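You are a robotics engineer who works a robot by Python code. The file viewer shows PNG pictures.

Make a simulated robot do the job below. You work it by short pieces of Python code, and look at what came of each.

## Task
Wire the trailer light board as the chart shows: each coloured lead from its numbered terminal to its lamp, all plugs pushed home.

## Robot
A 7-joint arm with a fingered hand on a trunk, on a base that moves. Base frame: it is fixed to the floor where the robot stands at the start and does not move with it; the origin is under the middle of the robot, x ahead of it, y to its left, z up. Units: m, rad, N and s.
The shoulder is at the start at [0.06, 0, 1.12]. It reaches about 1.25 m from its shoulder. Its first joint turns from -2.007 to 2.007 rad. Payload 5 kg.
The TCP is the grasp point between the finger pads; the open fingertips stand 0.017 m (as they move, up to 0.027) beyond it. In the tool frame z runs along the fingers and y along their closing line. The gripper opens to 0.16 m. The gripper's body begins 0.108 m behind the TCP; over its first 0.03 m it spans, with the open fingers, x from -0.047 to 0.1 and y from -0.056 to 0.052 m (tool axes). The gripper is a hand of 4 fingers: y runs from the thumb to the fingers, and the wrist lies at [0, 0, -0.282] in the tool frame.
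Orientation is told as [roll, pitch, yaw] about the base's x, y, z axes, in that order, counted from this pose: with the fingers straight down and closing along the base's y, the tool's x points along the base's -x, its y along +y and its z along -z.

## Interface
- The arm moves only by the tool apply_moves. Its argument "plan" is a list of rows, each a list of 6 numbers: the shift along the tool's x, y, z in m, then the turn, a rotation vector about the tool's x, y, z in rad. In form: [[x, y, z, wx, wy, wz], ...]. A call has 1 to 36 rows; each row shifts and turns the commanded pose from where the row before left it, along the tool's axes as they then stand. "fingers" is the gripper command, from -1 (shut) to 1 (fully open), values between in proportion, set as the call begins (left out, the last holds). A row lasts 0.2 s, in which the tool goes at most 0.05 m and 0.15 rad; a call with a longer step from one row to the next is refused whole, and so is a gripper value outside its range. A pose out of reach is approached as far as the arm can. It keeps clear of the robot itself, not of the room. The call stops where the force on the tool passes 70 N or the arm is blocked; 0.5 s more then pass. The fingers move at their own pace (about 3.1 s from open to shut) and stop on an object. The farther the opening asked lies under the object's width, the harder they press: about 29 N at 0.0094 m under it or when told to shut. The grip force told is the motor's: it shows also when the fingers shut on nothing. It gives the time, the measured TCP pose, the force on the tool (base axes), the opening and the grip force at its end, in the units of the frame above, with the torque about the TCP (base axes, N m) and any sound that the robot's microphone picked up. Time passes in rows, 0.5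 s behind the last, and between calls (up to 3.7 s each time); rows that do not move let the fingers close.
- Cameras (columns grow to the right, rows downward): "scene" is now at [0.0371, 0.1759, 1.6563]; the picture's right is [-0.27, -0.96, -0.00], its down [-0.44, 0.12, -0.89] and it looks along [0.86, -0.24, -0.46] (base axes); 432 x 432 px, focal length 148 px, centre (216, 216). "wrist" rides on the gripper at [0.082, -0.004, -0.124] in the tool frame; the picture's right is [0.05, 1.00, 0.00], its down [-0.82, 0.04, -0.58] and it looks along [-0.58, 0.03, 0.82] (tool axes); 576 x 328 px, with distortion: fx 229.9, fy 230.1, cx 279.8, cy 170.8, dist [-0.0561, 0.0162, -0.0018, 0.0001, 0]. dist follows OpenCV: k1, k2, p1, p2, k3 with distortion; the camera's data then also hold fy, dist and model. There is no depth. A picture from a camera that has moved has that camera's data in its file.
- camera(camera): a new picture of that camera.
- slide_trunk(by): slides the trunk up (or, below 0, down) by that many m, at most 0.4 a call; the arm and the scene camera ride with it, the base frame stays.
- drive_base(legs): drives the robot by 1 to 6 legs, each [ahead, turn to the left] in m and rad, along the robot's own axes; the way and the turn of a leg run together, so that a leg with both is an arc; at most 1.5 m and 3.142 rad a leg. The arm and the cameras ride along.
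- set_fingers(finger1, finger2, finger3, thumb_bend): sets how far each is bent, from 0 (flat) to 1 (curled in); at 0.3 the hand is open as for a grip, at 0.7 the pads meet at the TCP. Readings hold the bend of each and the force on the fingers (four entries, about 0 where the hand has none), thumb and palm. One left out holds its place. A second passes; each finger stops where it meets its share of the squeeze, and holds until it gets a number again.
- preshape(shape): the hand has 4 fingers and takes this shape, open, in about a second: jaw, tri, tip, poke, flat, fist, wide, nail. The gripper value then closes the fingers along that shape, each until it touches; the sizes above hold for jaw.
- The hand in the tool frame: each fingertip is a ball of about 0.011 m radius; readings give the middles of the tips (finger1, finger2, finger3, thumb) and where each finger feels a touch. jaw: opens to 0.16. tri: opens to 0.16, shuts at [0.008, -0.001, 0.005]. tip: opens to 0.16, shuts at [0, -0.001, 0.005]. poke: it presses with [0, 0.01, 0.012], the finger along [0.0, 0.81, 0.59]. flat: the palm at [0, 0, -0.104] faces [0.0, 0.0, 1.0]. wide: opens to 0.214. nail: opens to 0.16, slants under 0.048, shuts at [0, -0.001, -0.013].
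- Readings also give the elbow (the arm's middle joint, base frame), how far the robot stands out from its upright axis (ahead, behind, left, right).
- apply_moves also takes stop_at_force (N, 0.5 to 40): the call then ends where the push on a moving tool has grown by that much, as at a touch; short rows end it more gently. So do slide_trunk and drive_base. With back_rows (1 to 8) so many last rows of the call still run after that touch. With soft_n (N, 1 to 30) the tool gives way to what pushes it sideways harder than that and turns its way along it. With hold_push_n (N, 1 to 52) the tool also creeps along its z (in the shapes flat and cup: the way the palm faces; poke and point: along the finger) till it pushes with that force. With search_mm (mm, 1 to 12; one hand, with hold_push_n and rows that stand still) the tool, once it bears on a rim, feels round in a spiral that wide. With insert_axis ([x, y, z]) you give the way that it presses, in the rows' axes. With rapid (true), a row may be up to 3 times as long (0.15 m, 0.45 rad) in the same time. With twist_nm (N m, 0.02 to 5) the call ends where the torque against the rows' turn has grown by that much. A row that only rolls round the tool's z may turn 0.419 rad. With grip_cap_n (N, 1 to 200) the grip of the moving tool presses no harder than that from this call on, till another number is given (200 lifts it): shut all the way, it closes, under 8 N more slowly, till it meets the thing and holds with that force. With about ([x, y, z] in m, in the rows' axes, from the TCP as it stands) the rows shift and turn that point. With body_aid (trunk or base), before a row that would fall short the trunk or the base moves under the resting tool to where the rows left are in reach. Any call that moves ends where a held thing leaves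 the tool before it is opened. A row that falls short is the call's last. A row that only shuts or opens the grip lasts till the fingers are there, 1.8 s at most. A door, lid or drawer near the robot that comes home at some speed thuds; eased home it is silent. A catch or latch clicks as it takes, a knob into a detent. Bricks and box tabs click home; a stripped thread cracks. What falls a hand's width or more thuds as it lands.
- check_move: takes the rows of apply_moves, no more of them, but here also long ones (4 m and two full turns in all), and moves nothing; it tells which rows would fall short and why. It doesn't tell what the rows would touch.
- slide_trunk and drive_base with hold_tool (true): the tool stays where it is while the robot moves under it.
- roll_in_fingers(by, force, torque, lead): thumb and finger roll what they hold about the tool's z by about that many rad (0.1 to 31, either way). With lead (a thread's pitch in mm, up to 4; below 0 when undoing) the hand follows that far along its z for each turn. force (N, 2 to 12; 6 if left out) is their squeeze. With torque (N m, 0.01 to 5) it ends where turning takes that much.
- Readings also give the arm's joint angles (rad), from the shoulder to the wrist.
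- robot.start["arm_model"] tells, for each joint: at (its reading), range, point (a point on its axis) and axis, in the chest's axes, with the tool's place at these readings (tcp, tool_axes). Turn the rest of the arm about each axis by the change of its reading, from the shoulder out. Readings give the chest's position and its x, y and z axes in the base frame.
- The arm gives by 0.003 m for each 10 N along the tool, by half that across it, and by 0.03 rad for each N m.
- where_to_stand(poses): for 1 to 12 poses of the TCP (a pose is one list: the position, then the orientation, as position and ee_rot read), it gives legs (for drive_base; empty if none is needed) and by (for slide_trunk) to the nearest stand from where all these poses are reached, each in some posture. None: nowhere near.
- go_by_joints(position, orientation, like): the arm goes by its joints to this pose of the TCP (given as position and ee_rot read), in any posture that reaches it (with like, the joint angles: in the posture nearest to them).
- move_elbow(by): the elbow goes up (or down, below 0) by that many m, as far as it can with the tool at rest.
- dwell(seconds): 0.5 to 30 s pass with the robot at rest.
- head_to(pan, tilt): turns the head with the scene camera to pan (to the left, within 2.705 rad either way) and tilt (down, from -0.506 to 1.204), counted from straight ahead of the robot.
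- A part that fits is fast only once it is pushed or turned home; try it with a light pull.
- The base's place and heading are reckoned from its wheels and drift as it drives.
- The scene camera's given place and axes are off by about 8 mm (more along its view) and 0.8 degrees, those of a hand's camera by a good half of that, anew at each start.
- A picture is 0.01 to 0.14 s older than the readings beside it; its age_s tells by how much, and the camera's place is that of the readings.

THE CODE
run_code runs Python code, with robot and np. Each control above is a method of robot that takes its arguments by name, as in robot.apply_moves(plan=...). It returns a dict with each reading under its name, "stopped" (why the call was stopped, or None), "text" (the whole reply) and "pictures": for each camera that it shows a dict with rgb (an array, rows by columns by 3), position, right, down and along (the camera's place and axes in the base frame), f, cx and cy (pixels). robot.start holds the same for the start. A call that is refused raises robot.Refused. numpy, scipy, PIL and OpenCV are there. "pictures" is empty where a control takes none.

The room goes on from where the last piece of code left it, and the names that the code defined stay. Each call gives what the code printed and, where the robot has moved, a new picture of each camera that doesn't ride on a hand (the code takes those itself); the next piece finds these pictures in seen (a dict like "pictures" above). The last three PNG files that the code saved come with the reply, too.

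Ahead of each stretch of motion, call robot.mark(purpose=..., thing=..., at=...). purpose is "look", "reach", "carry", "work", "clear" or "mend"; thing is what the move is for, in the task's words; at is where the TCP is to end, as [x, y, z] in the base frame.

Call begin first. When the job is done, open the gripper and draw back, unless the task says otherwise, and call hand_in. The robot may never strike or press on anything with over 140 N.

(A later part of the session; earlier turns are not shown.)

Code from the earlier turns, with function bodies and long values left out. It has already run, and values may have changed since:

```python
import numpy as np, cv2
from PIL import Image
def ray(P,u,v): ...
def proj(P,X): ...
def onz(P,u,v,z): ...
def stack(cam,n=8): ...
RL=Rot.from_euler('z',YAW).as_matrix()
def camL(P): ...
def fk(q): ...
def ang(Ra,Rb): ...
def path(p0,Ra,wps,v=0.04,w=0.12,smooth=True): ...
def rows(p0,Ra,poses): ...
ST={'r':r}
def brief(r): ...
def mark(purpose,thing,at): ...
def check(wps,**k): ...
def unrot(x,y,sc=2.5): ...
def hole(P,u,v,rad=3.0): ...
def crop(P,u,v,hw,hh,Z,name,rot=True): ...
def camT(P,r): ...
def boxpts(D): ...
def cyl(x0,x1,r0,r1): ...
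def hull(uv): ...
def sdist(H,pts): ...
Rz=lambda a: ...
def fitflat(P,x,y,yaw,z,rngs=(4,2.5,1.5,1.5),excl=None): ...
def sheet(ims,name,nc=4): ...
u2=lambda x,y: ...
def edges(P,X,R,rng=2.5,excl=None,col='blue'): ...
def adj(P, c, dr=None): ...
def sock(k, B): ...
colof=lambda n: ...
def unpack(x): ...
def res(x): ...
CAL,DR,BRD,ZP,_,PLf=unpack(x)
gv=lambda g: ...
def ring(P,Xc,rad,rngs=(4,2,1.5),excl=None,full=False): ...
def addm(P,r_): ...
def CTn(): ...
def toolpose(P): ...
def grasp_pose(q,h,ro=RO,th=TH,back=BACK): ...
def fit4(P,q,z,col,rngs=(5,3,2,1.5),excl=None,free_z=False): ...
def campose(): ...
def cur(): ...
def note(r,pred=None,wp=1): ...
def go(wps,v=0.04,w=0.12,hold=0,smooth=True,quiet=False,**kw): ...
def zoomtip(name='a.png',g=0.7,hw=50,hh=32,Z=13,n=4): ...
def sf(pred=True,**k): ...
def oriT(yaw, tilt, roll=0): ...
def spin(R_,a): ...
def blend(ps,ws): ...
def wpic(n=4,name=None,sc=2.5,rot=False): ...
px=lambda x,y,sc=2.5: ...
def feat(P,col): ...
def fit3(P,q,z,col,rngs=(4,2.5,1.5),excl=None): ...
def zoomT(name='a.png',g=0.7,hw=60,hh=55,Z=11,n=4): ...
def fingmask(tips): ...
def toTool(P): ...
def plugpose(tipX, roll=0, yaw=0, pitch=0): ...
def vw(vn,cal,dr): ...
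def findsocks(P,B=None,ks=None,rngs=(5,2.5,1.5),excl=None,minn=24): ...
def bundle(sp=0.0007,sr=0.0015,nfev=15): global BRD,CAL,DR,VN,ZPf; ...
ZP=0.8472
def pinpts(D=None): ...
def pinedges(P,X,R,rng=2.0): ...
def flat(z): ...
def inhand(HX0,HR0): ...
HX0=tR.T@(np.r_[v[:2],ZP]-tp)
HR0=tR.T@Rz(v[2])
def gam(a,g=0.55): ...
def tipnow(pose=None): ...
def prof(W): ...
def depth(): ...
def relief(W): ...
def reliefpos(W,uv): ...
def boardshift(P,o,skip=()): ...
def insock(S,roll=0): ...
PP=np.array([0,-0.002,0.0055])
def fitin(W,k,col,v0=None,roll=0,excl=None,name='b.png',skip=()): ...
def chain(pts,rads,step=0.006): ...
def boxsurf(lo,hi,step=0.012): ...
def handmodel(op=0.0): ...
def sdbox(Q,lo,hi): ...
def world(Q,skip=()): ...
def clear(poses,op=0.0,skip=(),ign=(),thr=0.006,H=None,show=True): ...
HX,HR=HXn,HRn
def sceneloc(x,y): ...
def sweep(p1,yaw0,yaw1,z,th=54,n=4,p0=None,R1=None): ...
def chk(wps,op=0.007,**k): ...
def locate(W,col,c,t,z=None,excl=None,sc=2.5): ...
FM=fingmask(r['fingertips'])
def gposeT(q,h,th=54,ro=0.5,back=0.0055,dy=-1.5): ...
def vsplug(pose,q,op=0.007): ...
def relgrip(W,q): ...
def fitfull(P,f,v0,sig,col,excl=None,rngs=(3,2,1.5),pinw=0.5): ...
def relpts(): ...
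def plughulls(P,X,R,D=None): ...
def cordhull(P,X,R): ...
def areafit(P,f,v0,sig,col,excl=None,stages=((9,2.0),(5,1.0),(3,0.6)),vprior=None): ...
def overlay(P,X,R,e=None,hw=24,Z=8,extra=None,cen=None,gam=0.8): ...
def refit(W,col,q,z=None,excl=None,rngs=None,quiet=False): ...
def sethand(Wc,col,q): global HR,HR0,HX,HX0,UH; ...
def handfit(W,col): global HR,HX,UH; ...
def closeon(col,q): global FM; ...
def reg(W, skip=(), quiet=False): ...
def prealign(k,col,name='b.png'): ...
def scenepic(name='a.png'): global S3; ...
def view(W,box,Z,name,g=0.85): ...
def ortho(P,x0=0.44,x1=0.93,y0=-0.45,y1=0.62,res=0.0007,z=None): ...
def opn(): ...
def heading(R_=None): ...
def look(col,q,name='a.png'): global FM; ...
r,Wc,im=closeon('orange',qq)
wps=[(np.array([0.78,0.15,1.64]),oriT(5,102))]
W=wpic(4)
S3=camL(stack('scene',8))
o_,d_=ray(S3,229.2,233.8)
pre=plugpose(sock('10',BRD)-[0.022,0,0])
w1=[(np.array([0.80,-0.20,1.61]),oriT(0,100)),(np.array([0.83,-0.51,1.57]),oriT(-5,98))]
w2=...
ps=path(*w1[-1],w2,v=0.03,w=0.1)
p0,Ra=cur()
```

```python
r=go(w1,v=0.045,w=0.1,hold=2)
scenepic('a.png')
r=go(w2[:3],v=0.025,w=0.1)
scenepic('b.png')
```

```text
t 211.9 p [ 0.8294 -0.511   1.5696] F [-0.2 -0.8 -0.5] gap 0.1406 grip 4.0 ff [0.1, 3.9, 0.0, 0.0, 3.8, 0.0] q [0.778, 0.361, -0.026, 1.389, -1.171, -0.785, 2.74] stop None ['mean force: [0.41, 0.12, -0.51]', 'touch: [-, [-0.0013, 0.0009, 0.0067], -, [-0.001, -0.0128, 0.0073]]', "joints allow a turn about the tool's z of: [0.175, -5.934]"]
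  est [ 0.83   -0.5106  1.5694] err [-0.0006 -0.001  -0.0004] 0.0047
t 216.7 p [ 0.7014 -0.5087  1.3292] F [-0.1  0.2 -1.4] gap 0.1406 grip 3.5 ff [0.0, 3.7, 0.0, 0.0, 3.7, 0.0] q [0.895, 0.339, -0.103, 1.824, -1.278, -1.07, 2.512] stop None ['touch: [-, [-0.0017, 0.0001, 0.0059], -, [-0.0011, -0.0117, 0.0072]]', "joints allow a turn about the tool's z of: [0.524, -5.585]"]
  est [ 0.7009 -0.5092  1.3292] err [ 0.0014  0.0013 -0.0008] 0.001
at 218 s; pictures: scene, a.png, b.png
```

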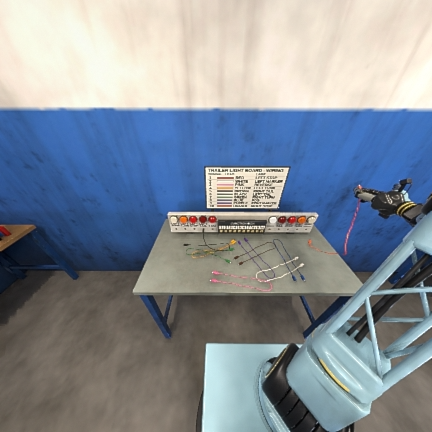

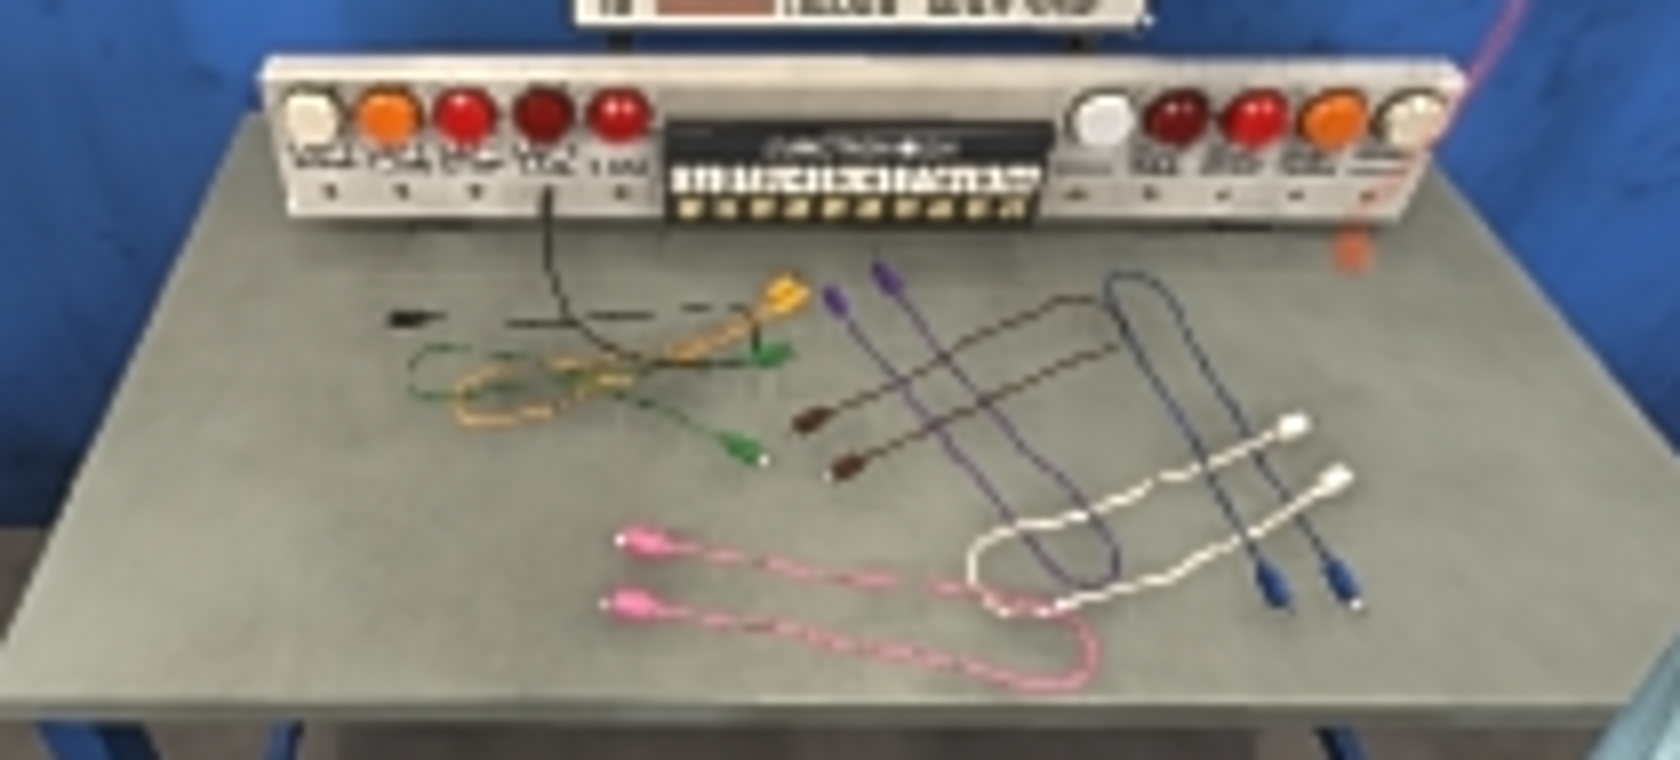

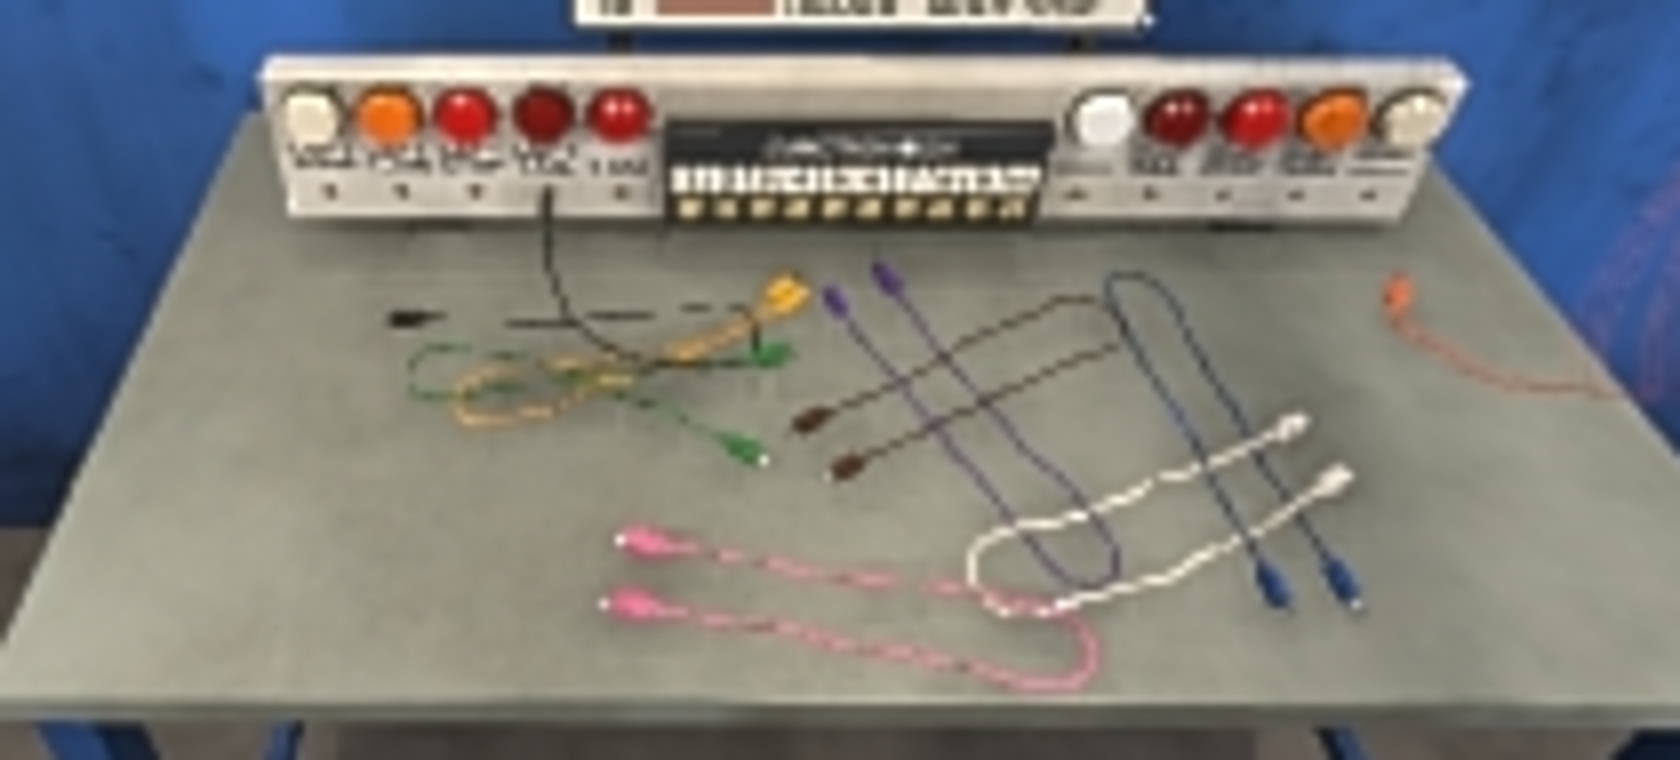

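```python
chk(w2[3:],0.0,v=0.03,w=0.1)
r=go(w2[3:],v=0.03,w=0.1,hold=1)
W=prealign('10','orange');scenepic('a.png')
```

```text
22 rows every row is in reach
clearance mm {}
t 225.1 p [ 0.8281 -0.1536  0.9065] F [-0.2 -0.3  0.3] gap 0.1406 grip 3.3 ff [0.1, 3.8, 0.0, 0.0, 3.5, 0.0] q [0.321, 0.646, 0.014, 2.077, -0.651, -0.499, 2.014] stop None ['touch: [-, [-0.0006, 0.001, 0.0051], -, [-0.0006, -0.0122, 0.0073]]', "joints allow a turn about the tool's z of: [3.665, -6.283]"]
  est [ 0.8286 -0.1528  0.9052] err [-0.0017 -0.0017  0.0014] 0.0039
in hand: slide,side mm [0.5 1.8] yaw,pitch,roll [-3.7  8.3 -6. ] rms 0.2 dil 0.11
reg ['4', '5', '6', '7', '8', '9', '10', 'REV', 'RTa', 'RS'] res 0.14 shift mm [ 2.3 -1.1  1.1]
tip-socket mm [-21.2  -2.1   2.4] yaw,pitch [-0.2  4.3]
at 225 s; pictures: scene, b.png, a.png
```

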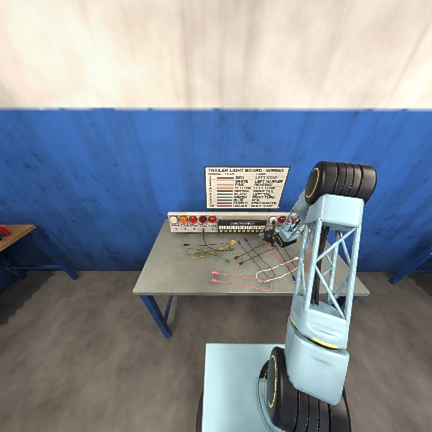

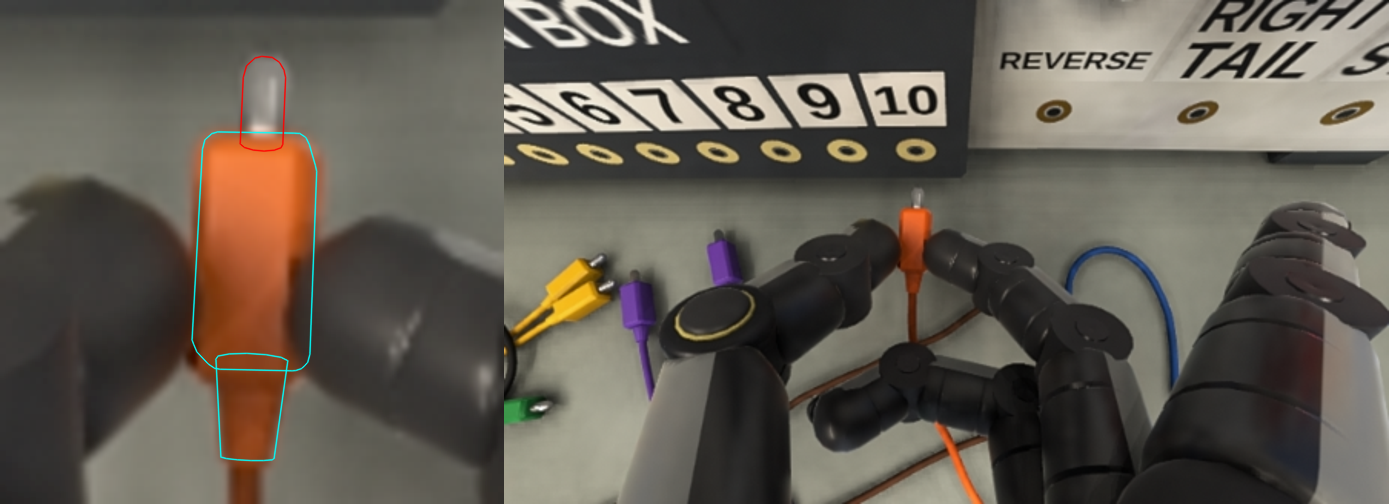

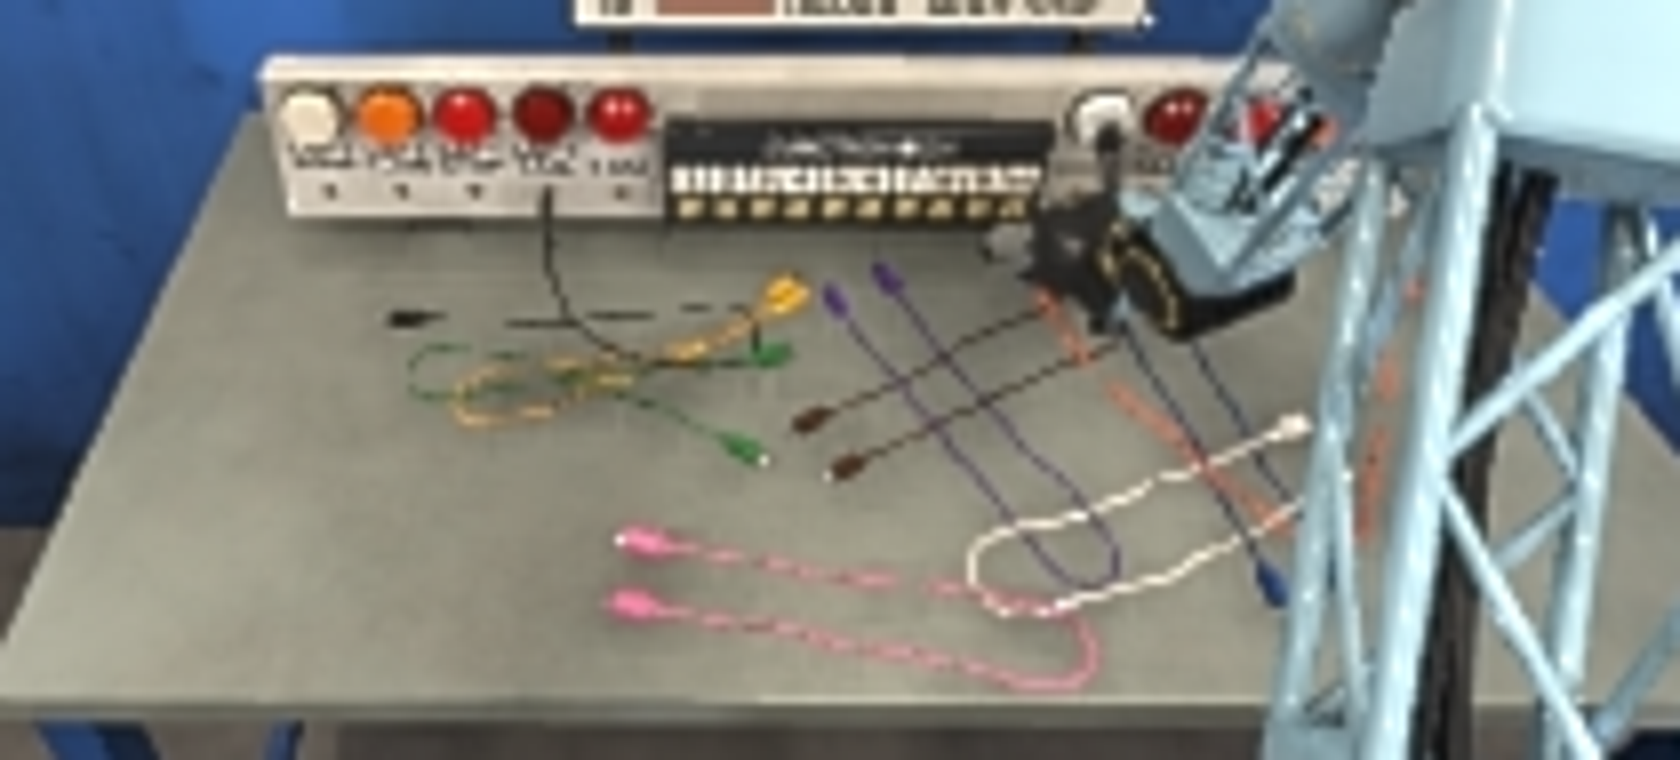

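```python
def fitsock(W,k,col,gap=0.005,roll=0,yaw=0,name='b.png',excl='fm',Z=9):
    Q,pose,o=reg(W,skip=(k,),quiet=True);S=sock(k,BRD);fS=insock(S,roll)
    ex=FM if excl=='fm' else excl
    v0=np.array([gap,np.radians(yaw),0,0,0,0])
    v,rms,dl=areafit(Q,fS,v0,[.005,.1,.03,.1,.0003,.0002],col,ex,vprior=np.array([gap,0,0,0,0,0]))
    X,R_=fS(v);c=pose[0]+pose[1]@PP;d_=c-S
    print(k,'gap mm',round(v[0]*1000,1),'yaw,pitch,roll',np.degrees(v[1:4]).round(1),(v[4:]*1000).round(1),'rms',round(rms,2),'dil',round(dl,2),'| pinch-socket mm',(d_*1000).round(1),'rings',len(o))
    t=np.linspace(0,2*np.pi,40)
    im=overlay(Q,X,R_,hw=42,Z=Z,extra=[proj(Q,S+(0.0096 if k.isdigit() else 0.008)*np.c_[0*t,np.cos(t),np.sin(t)])])
    if name:
        big=np.array(Image.fromarray(W['rgb']).resize((int(576*84*Z/328*0.7),int(84*Z*0.7)),Image.BICUBIC));big=np.pad(big,((0,im.shape[0]-big.shape[0]),(0,0),(0,0)));sheet([np.hstack([im,big])],name)
    return v,pose,Q
u=UH.copy();u[3]=np.radians(7);HX,HR=inhand(HX0,HR0)(u)
S=sock('10',BRD)
mark('work','orange plug into terminal 10',plugpose(S+[0.006,0,0])[0])
go([plugpose(S-[0.005,0,0])],v=0.008,quiet=True)
r=go([plugpose(S+[0.0085,0,0])],v=0.002,smooth=False,stop_at_force=3)
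print('tip',(tipnow()-S)*1000)
FM=fingmask(r['fingertips']);W=wpic();v,pose,Q=fitsock(W,'10','orange')
```

```text
t 228.3 p [ 0.8529 -0.1513  0.9047] F [-0.5 -0.5  0.1] gap 0.141 grip 4.2 ff [0.0, 3.9, 0.0, 0.1, 3.9, 0.0] q [0.36, 0.667, 0.086, 1.993, -0.728, -0.377, 2.094] stop stopped in row 6: the force on the tool changed by as much as was asked; the commanded pose now lies on the row's line, as far along as the tool got ['touch: [-, [-0.0007, 0.0002, 0.0054], -, [-0.0015, -0.0131, 0.0079]]', "joints allow a turn about the tool's z of: [3.665, -6.283]", "stopped in row 6: the force on the tool changed by as much as was asked; the commanded pose now lies on the row's line, as far along as the tool got"]
  est [ 0.8534 -0.1512  0.9042] err [-0.0078  0.0007 -0.0005] 0.0063
tip [ 1.2363  0.6314 -1.017 ]
10 gap mm 8.2 yaw,pitch,roll [  1.3   2.5 -14.2] [1.3 0.1] rms 0.19 dil 0.15 | pinch-socket mm [-28.4  -3.9   5.4] rings 7
at 228 s; pictures: scene, b.png
```

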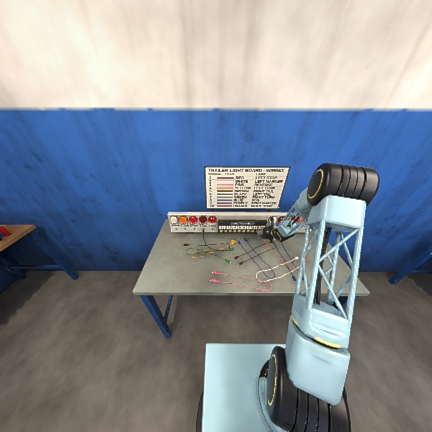

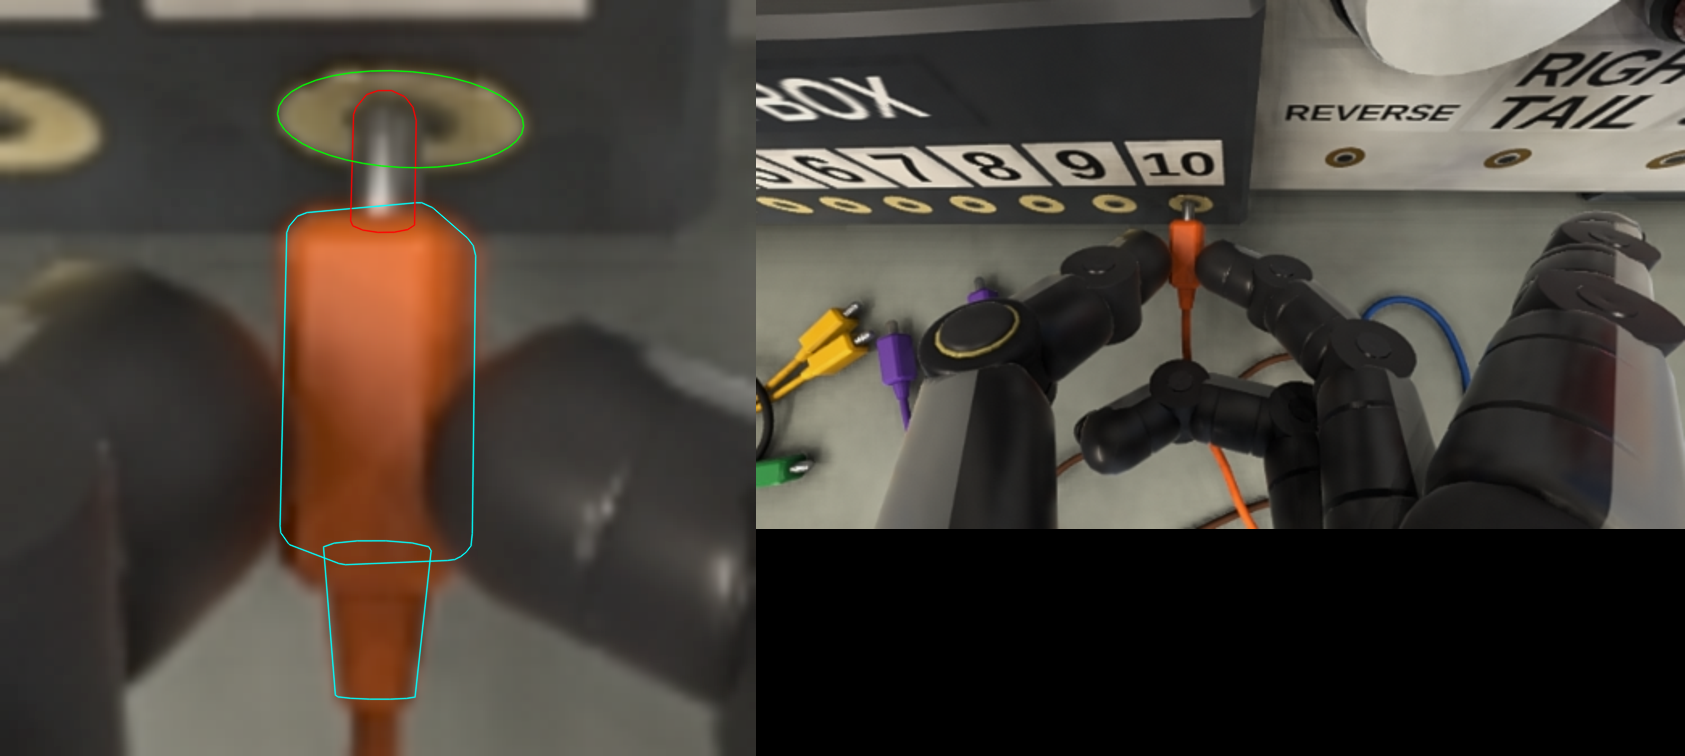

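```python
W=wpic(10);uv=proj(Q,S)[0];print(uv);x0,y0=int(uv[0])-28,int(uv[1])-14;view(W,(x0,y0,x0+56,y0+76),16,'a.png',g=0.6)
im=handfit(W,'orange');print((tipnow(pose)-S)*1000,ST['r']['fingertips'])
```

```text
[269.0346 126.0544]
in hand: slide,side mm [0.2 1.8] yaw,pitch,roll [-1.6  6.3 -5.5] rms 0.23 dil 0.41
[ 2.4307  1.6296 -1.4535] [[0.03, 0.1279, -0.0176], [0.0006, 0.0095, 0.004], [-0.0307, -0.0257, -0.0525], [0.0001, -0.023, 0.0058]]
at 228 s; pictures: a.png
```

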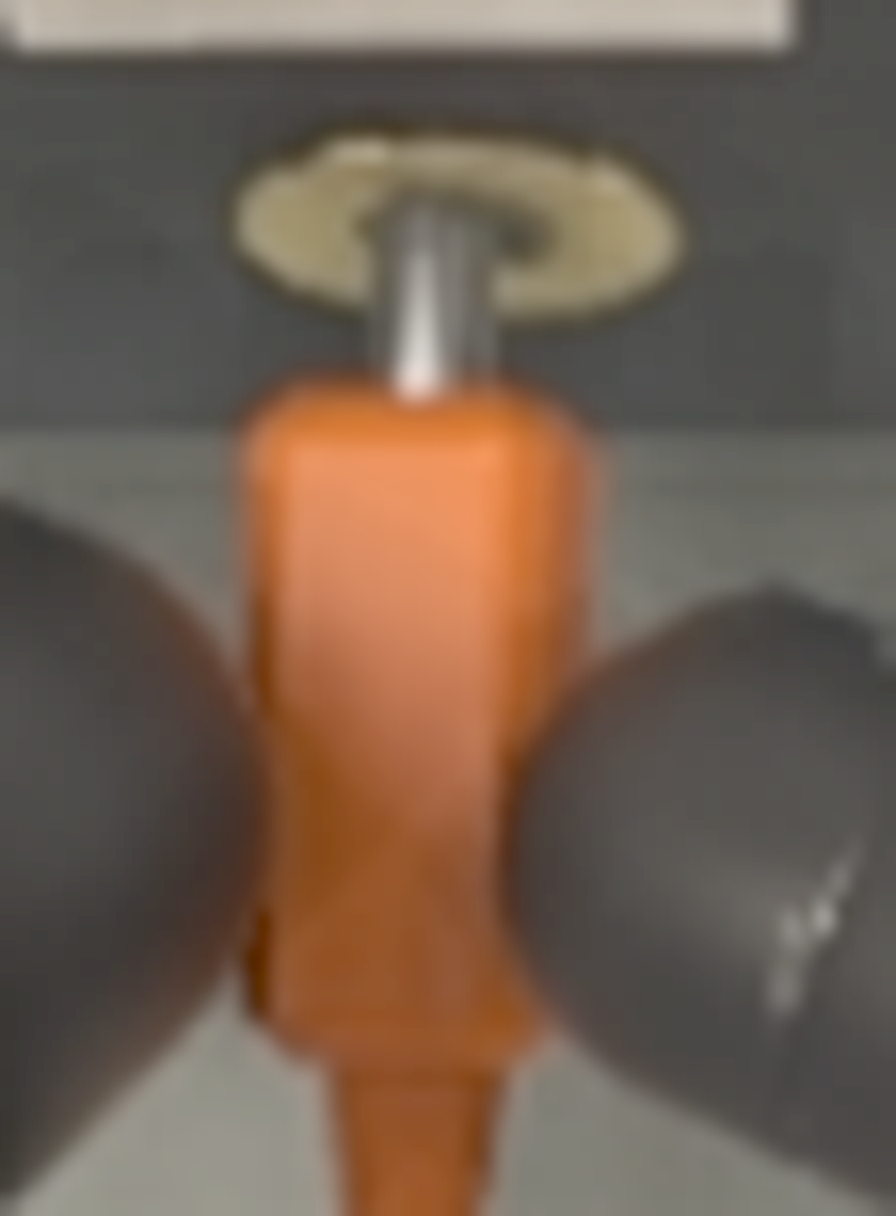

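```python
ST['est']=pose;p0,R_=cur()
r=go([(p0+[0.0005,-0.0013,0.0005],R_),(p0+[0.008,-0.0013,0.0005],R_)],v=0.0015,smooth=False,stop_at_force=4)
FM=fingmask(r['fingertips']);W=wpic();v,pose,Q=fitsock(W,'10','orange',roll=-8)
```

```text
t 229.6 p [ 0.8551 -0.1532  0.9049] F [-1.  -0.2  0.5] gap 0.141 grip 4.3 ff [0.1, 3.9, 0.0, 0.0, 3.7, 0.0] q [0.365, 0.667, 0.091, 1.99, -0.733, -0.374, 2.096] stop stopped in row 4: the force on the tool changed by as much as was asked; the commanded pose now lies on the row's line, as far along as the tool got ['touch: [-, [-0.0011, -0.0006, 0.0054], -, [-0.0005, -0.0137, 0.0081]]', "joints allow a turn about the tool's z of: [3.665, -6.283]", "stopped in row 4: the force on the tool changed by as much as was asked; the commanded pose now lies on the row's line, as far along as the tool got"]
  est [ 0.8553 -0.1529  0.9053] err [-0.0081 -0.0004  0.0002] 0.0019
10 gap mm 8.0 yaw,pitch,roll [ 1.1  3.2 -8.9] [-0.2  0. ] rms 0.17 dil 0.16 | pinch-socket mm [-27.7  -5.4   6.3] rings 7
at 230 s; pictures: scene, b.png
```

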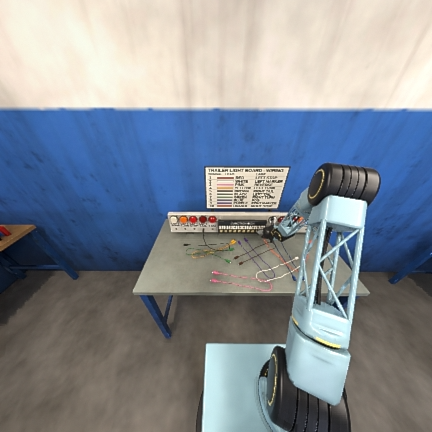

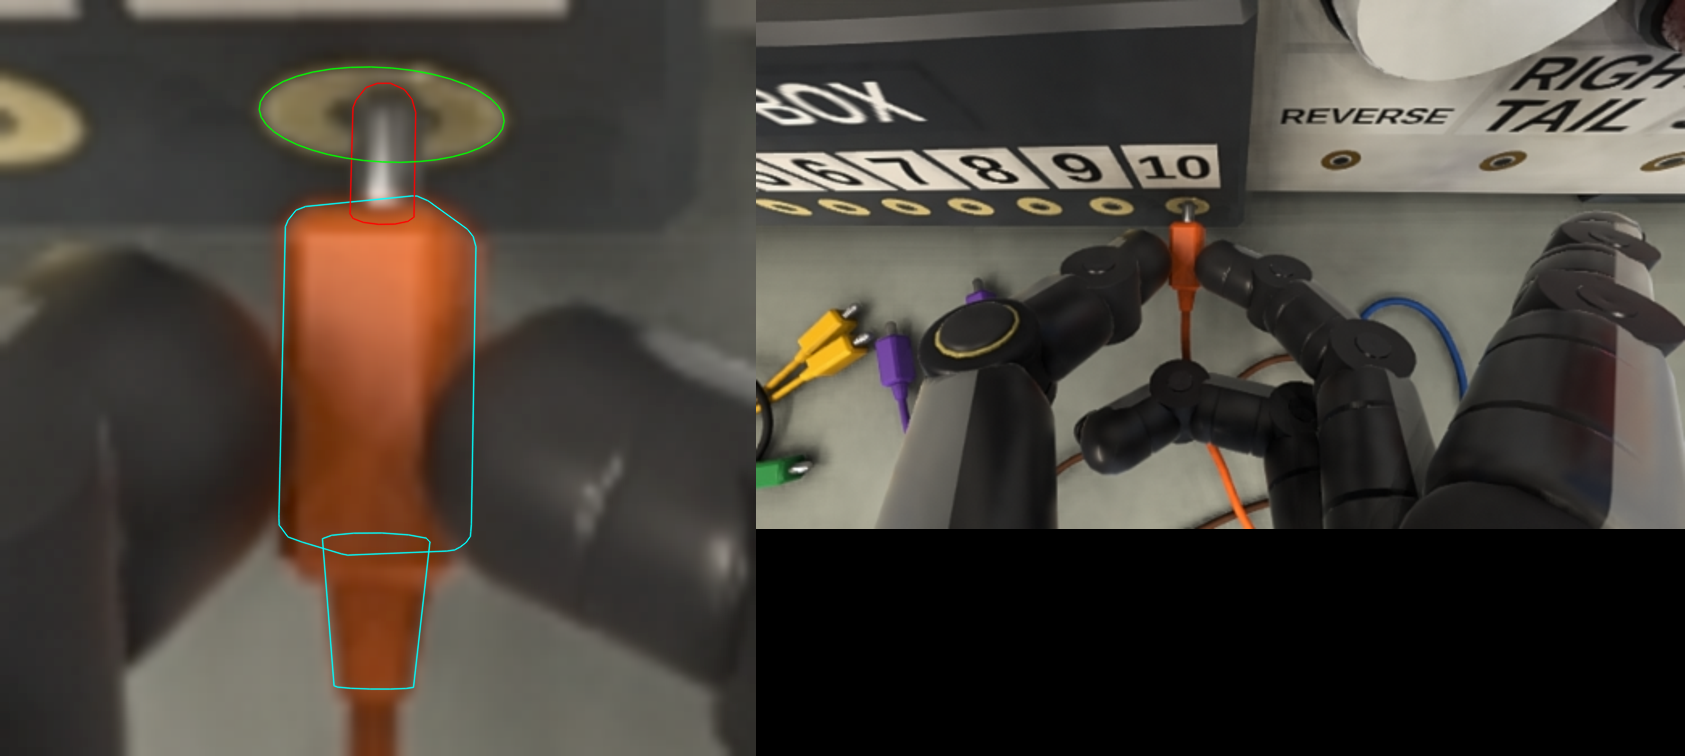

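```python
ST['est']=pose;p0,R_=cur()
r=go([(p0+[0.002,0,0],R_)],v=0.001,smooth=False,hold=6)
def mf(r):return (np.array(r['mean force'])@RL).round(2)
print(mf(r),np.array(r['moment'])@RL)
FM=fingmask(r['fingertips']);W=wpic();v,pose,Q=fitsock(W,'10','orange',roll=-8);im=handfit(W,'orange')
```

```text
t 231.5 p [ 0.8557 -0.1533  0.9049] F [-5.2  0.1 -0.6] gap 0.141 grip 4.6 ff [0.0, 4.3, 0.1, 0.0, 4.4, 0.0] q [0.368, 0.668, 0.093, 1.986, -0.737, -0.368, 2.098] stop None ['mean force: [-2.61, -4.05, -0.16]', 'touch: [-, [-0.0014, -0.0007, 0.006], -, [-0.0008, -0.0126, 0.0084]]', "joints allow a turn about the tool's z of: [3.665, -6.283]"]
  est [ 0.8571 -0.153   0.9048] err [-0.0022 -0.0003 -0.0001] 0.0037
[-4.81  0.35 -0.16] [-0.0183  0.0128  0.04  ]
10 gap mm 8.1 yaw,pitch,roll [ 1.2  2.8 -5.4] [-0.2  0. ] rms 0.18 dil 0.2 | pinch-socket mm [-27.1  -5.5   6.2] rings 7
in hand: slide,side mm [0.1 1.7] yaw,pitch,roll [-0.8 -1.8 -3.1] rms 0.23 dil 0.55
at 232 s; pictures: scene, b.png
```

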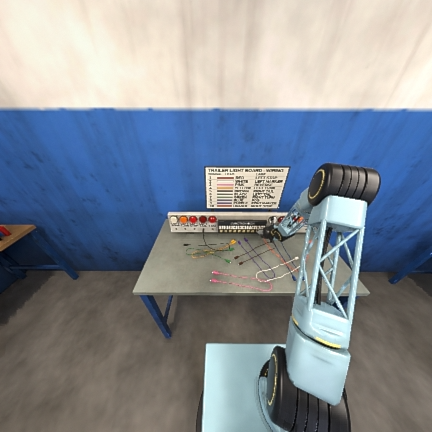

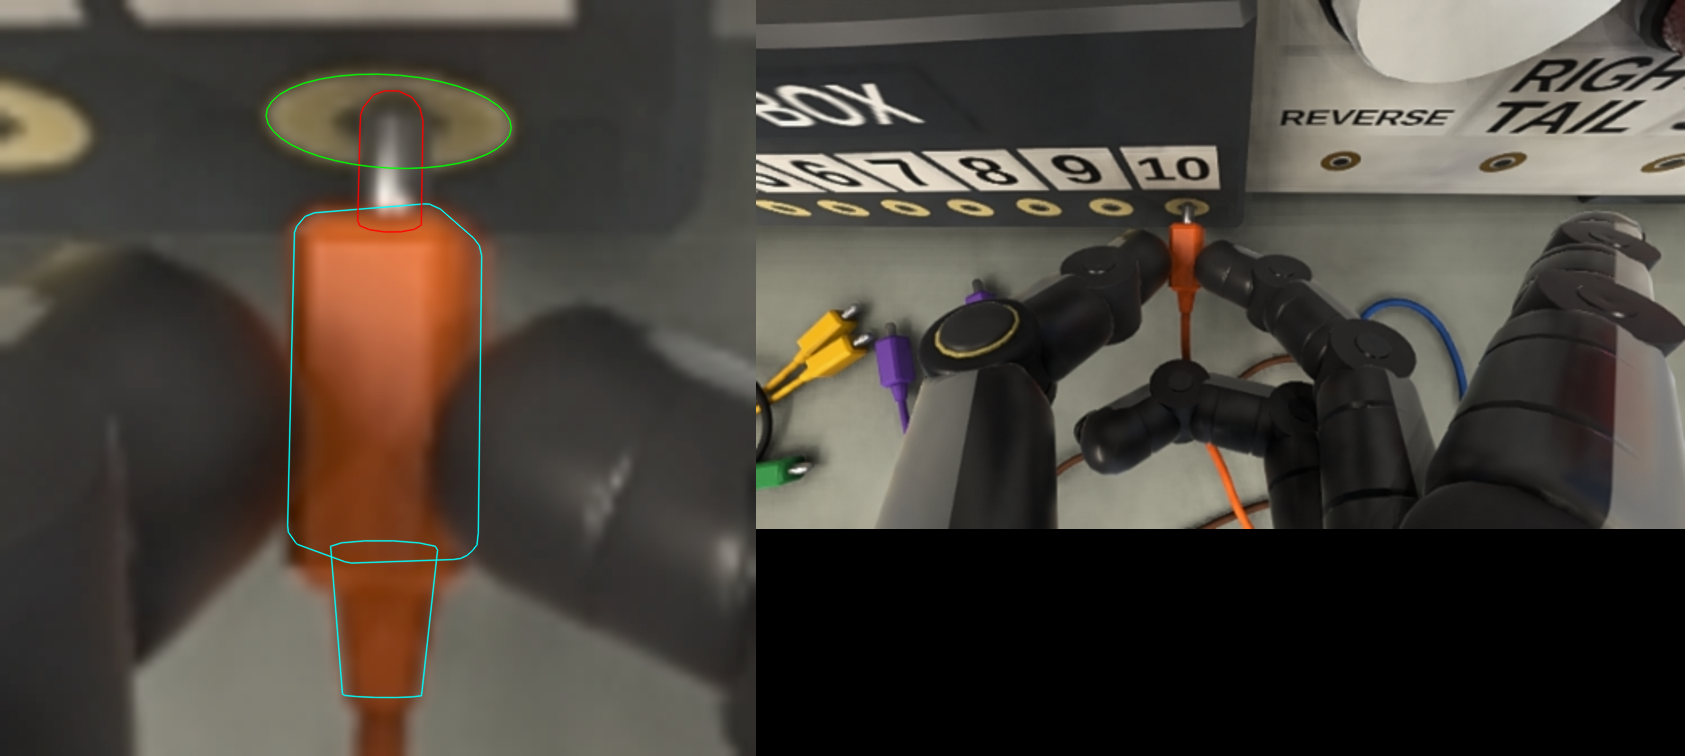

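```python
ST['est']=pose;p0,R_=cur()
p0=p0+[0.0012,0,0]
go([(p0+[-0.0025,0,0],R_),(p0+[-0.0025,0,-0.0015],R_)],v=0.0025,smooth=False,quiet=True)
r=go([(p0+[0.006,0,-0.0015],R_)],v=0.0015,smooth=False,stop_at_force=4)
FM=fingmask(r['fingertips']);W=wpic();v,pose,Q=fitsock(W,'10','orange',roll=-8)
```

```text
t 233.3 p [ 0.8556 -0.1531  0.905 ] F [-0.3  0.3 -0.6] gap 0.141 grip 3.1 ff [0.1, 3.6, 0.0, 0.1, 3.2, 0.1] q [0.367, 0.67, 0.093, 1.986, -0.73, -0.374, 2.093] stop stopped in row 3: the force on the tool changed by as much as was asked; the commanded pose now lies on the row's line, as far along as the tool got ['touch: [-, [-0.001, -0.0001, 0.0062], -, [-0.0019, -0.0132, 0.0089]]', "joints allow a turn about the tool's z of: [3.665, -6.283]", "stopped in row 3: the force on the tool changed by as much as was asked; the commanded pose now lies on the row's line, as far along as the tool got"]
  est [ 0.856  -0.1527  0.9045] err [-0.0082  0.0001  0.0015] 0.0041
10 gap mm 8.4 yaw,pitch,roll [  0.8   5.1 -10.9] [-0.6  0. ] rms 0.2 dil 0.14 | pinch-socket mm [-26.7  -5.5   5.2] rings 7
at 233 s; pictures: scene, b.png
```

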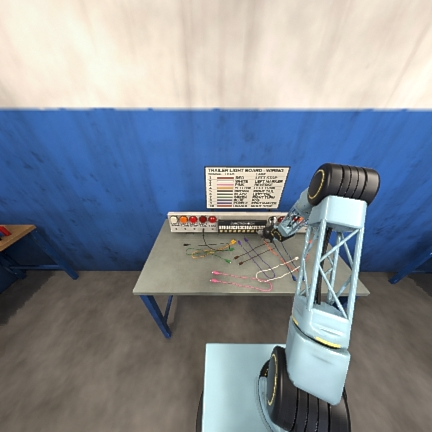

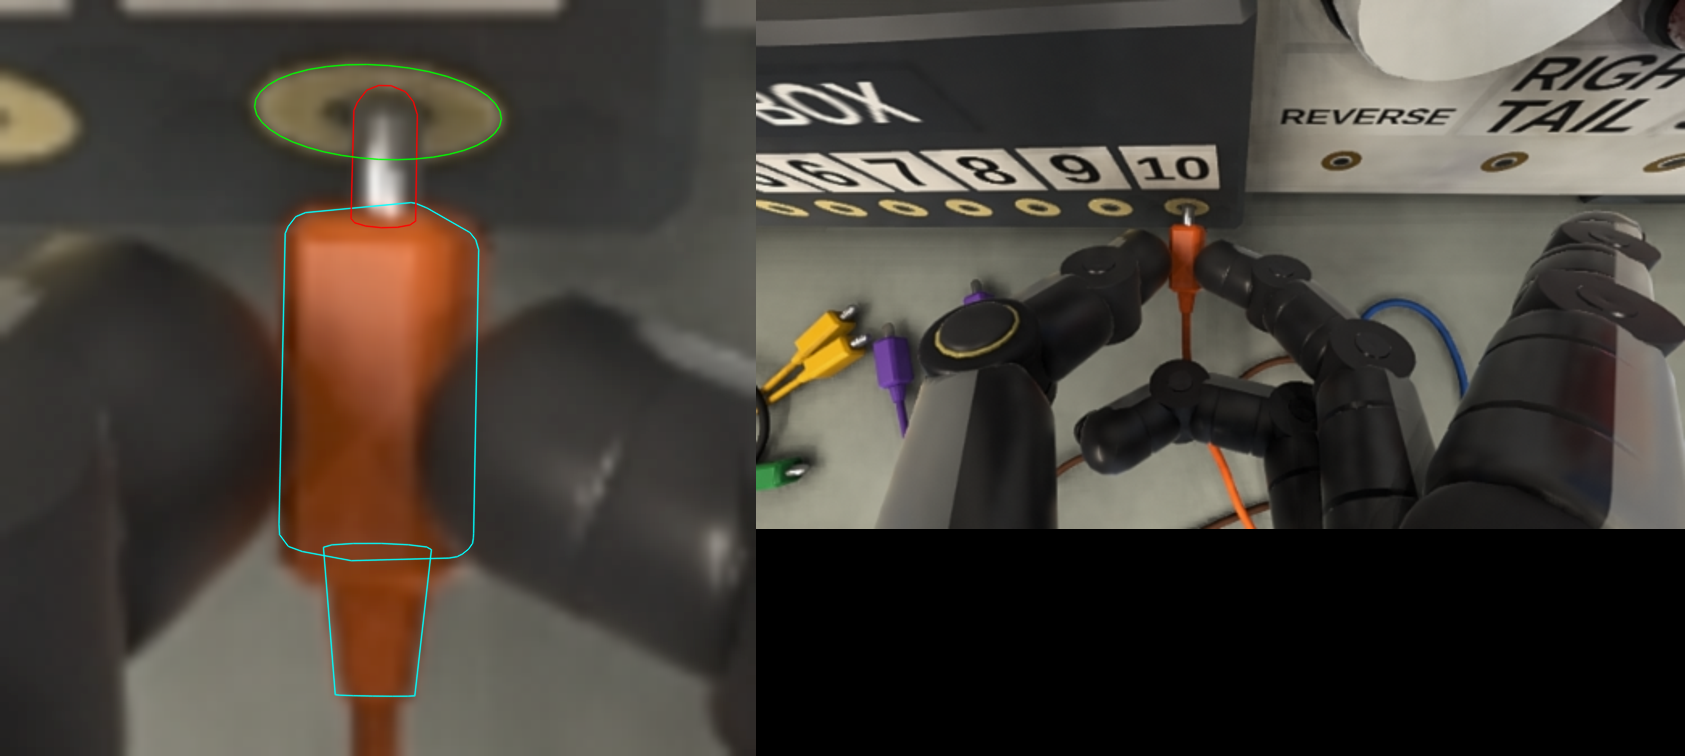

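```python
W=wpic(12)
def cr(P,box,Z,g=0.7):return gam(np.array(Image.fromarray(P['rgb']).crop(box).resize(((box[2]-box[0])*Z,(box[3]-box[1])*Z),Image.LANCZOS)),g)
box=(245,116,293,198)
ims=[cr(Wc,box,14),cr(W,box,14)]
for im in ims:
    for y_ in range(120,198,10):cv2.line(im,(0,int((y_-116+.5)*14)),(25,int((y_-116+.5)*14)),(0,255,0),1);cv2.putText(im,str(y_),(28,int((y_-116+.5)*14)+5),0,0.5,(0,255,0),1)
sheet(ims,'a.png');print(proj(Q,S),ST['r']['fingertips'],Q['position'])
```

```text
[[266.5292 128.2596]] [[0.03, 0.1279, -0.0176], [-0.0004, 0.0078, 0.0035], [-0.0307, -0.0257, -0.0525], [0.0001, -0.023, 0.0058]] [ 0.826  -0.167   1.0456]
at 233 s; pictures: a.png
```

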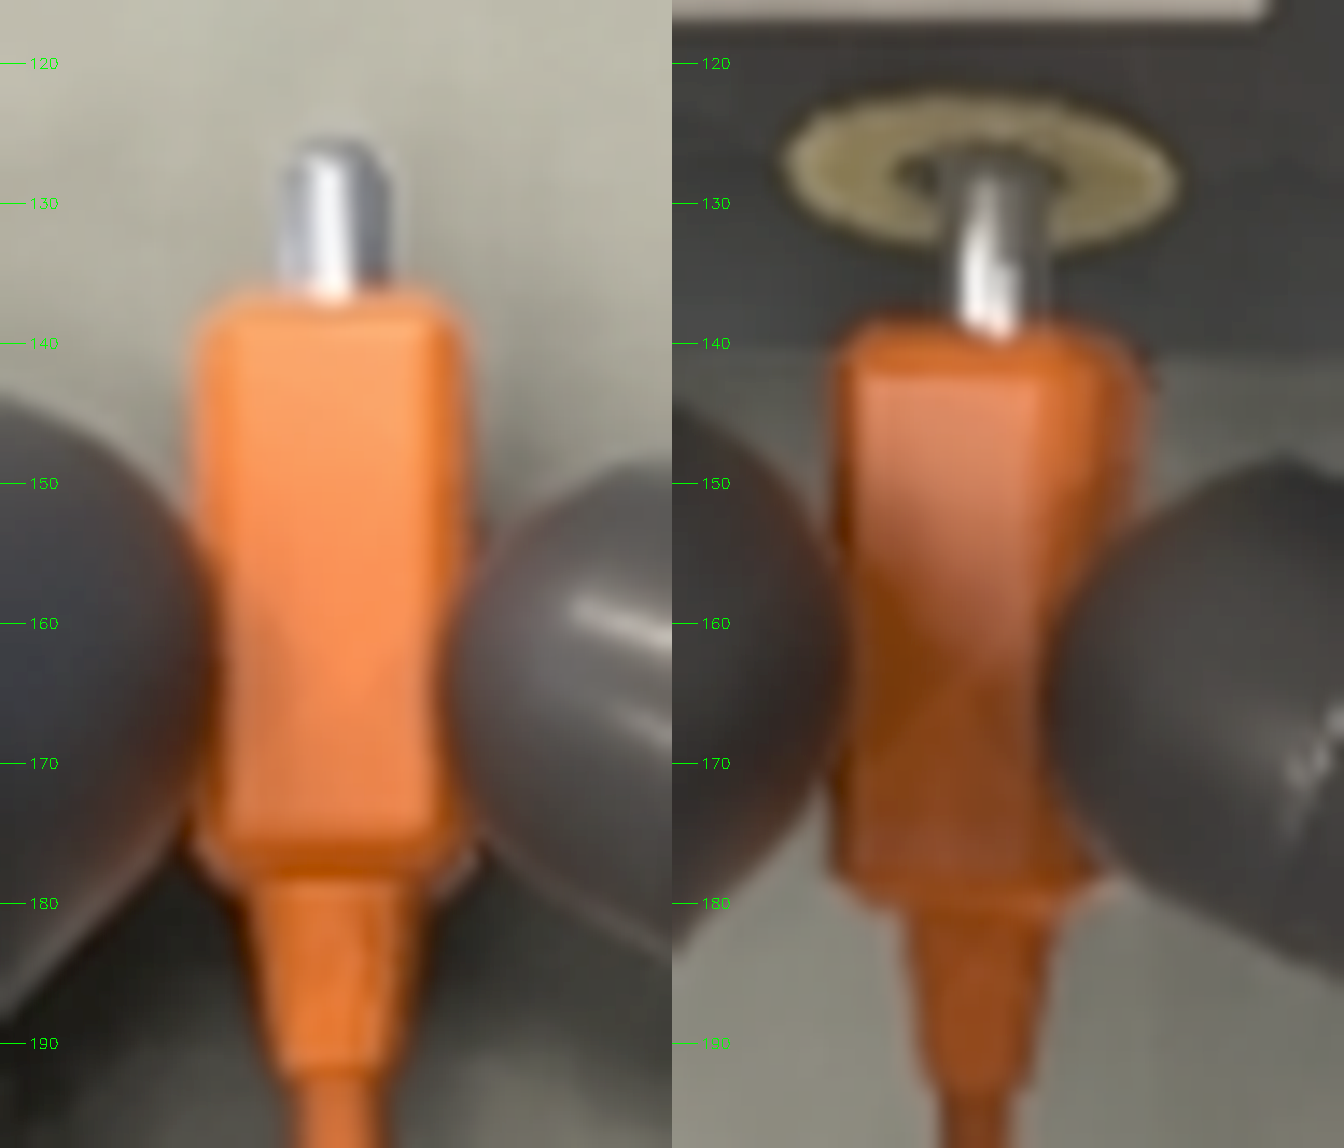

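```python
Qt=toTool(W)
for th in(0,5,10,15,20,25):
    X,R_=inhand(HX0,HR0)(np.array([0,0.0017,np.radians(-2),np.radians(th),np.radians(0 if th==0 else -18)]))
    Hb,Hr,Hp=plughulls(Qt,X,R_);pp=lambda q:proj(Qt,X+R_@np.array(q))[0,1]
    o=np.array([Hp[:,1].min(),Hb[:,1].min(),pp([.011,0,.0059]),pp([-.011,0,.0059]),Hb[:,1].max(),pp([-.0236,0,0])])
    print(th,o.round(1),'rel',(o-o[-1]).round(1),'tip-S',((pose[0]+pose[1]@(X+R_[:,0]*0.0237)-S)*1000).round(1))
print('ref',np.array([125.2,136.7,138.3,175,179,192.3])-192.3);print('now',np.array([125.7,138.7,142,178.5,180.5,193.8])-193.8)
```

```text
0 [126.4 137.2 138.8 169.3 177.  190.4] rel [-64.1 -53.2 -51.6 -21.1 -13.4   0. ] tip-S [ 3.1  0.1 -4.7]
5 [124.6 136.  138.6 170.1 176.5 190.4] rel [-65.7 -54.3 -51.8 -20.3 -13.9   0. ] tip-S [ 3.8 -1.3 -3. ]
10 [122.6 135.  137.8 170.1 175.3 189.8] rel [-67.2 -54.8 -52.  -19.7 -14.5   0. ] tip-S [ 4.3 -0.7 -0.3]
15 [120.8 134.  137.1 170.  174.1 189. ] rel [-68.2 -54.9 -51.8 -18.9 -14.9   0. ] tip-S [ 4.6 -0.1  2.4]
20 [119.1 133.3 136.7 170.  173.3 188. ] rel [-68.9 -54.7 -51.3 -18.  -14.7   0. ] tip-S [4.6 0.5 5.1]
25 [117.7 132.7 136.5 169.8 172.9 186.9] rel [-69.2 -54.1 -50.4 -17.  -13.9   0. ] tip-S [4.4 1.  7.8]
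ref [-67.1 -55.6 -54.  -17.3 -13.3   0. ]
now [-68.1 -55.1 -51.8 -15.3 -13.3   0. ]
at 233 s; pictures: none, as the robot has not moved
```

```python
ims=[]
t=np.linspace(0,2*np.pi,40)
for k in('9','REV','RTa'):
    Sk=sock(k,BRD);uv=proj(Q,Sk)[0];x0,y0=int(uv[0])-18,int(uv[1])-12
    im=cr(W,(x0,y0,x0+36,y0+24),22,0.5);ims.append(im.copy())
    for rad,dp,c in((0.0041,0,(0,255,0)),(0.0027,0.0014,(255,0,0))):
        q=proj(Q,Sk+[dp,0,0]+rad*np.c_[0*t,np.cos(t),np.sin(t)]);cv2.polylines(im,[np.round((q-[x0,y0]+.5)*22).astype(np.int32)],True,c,1,cv2.LINE_AA)
    ims.append(im)
sheet(ims,'a.png',2)
```

```text
at 233 s; pictures: a.png
```

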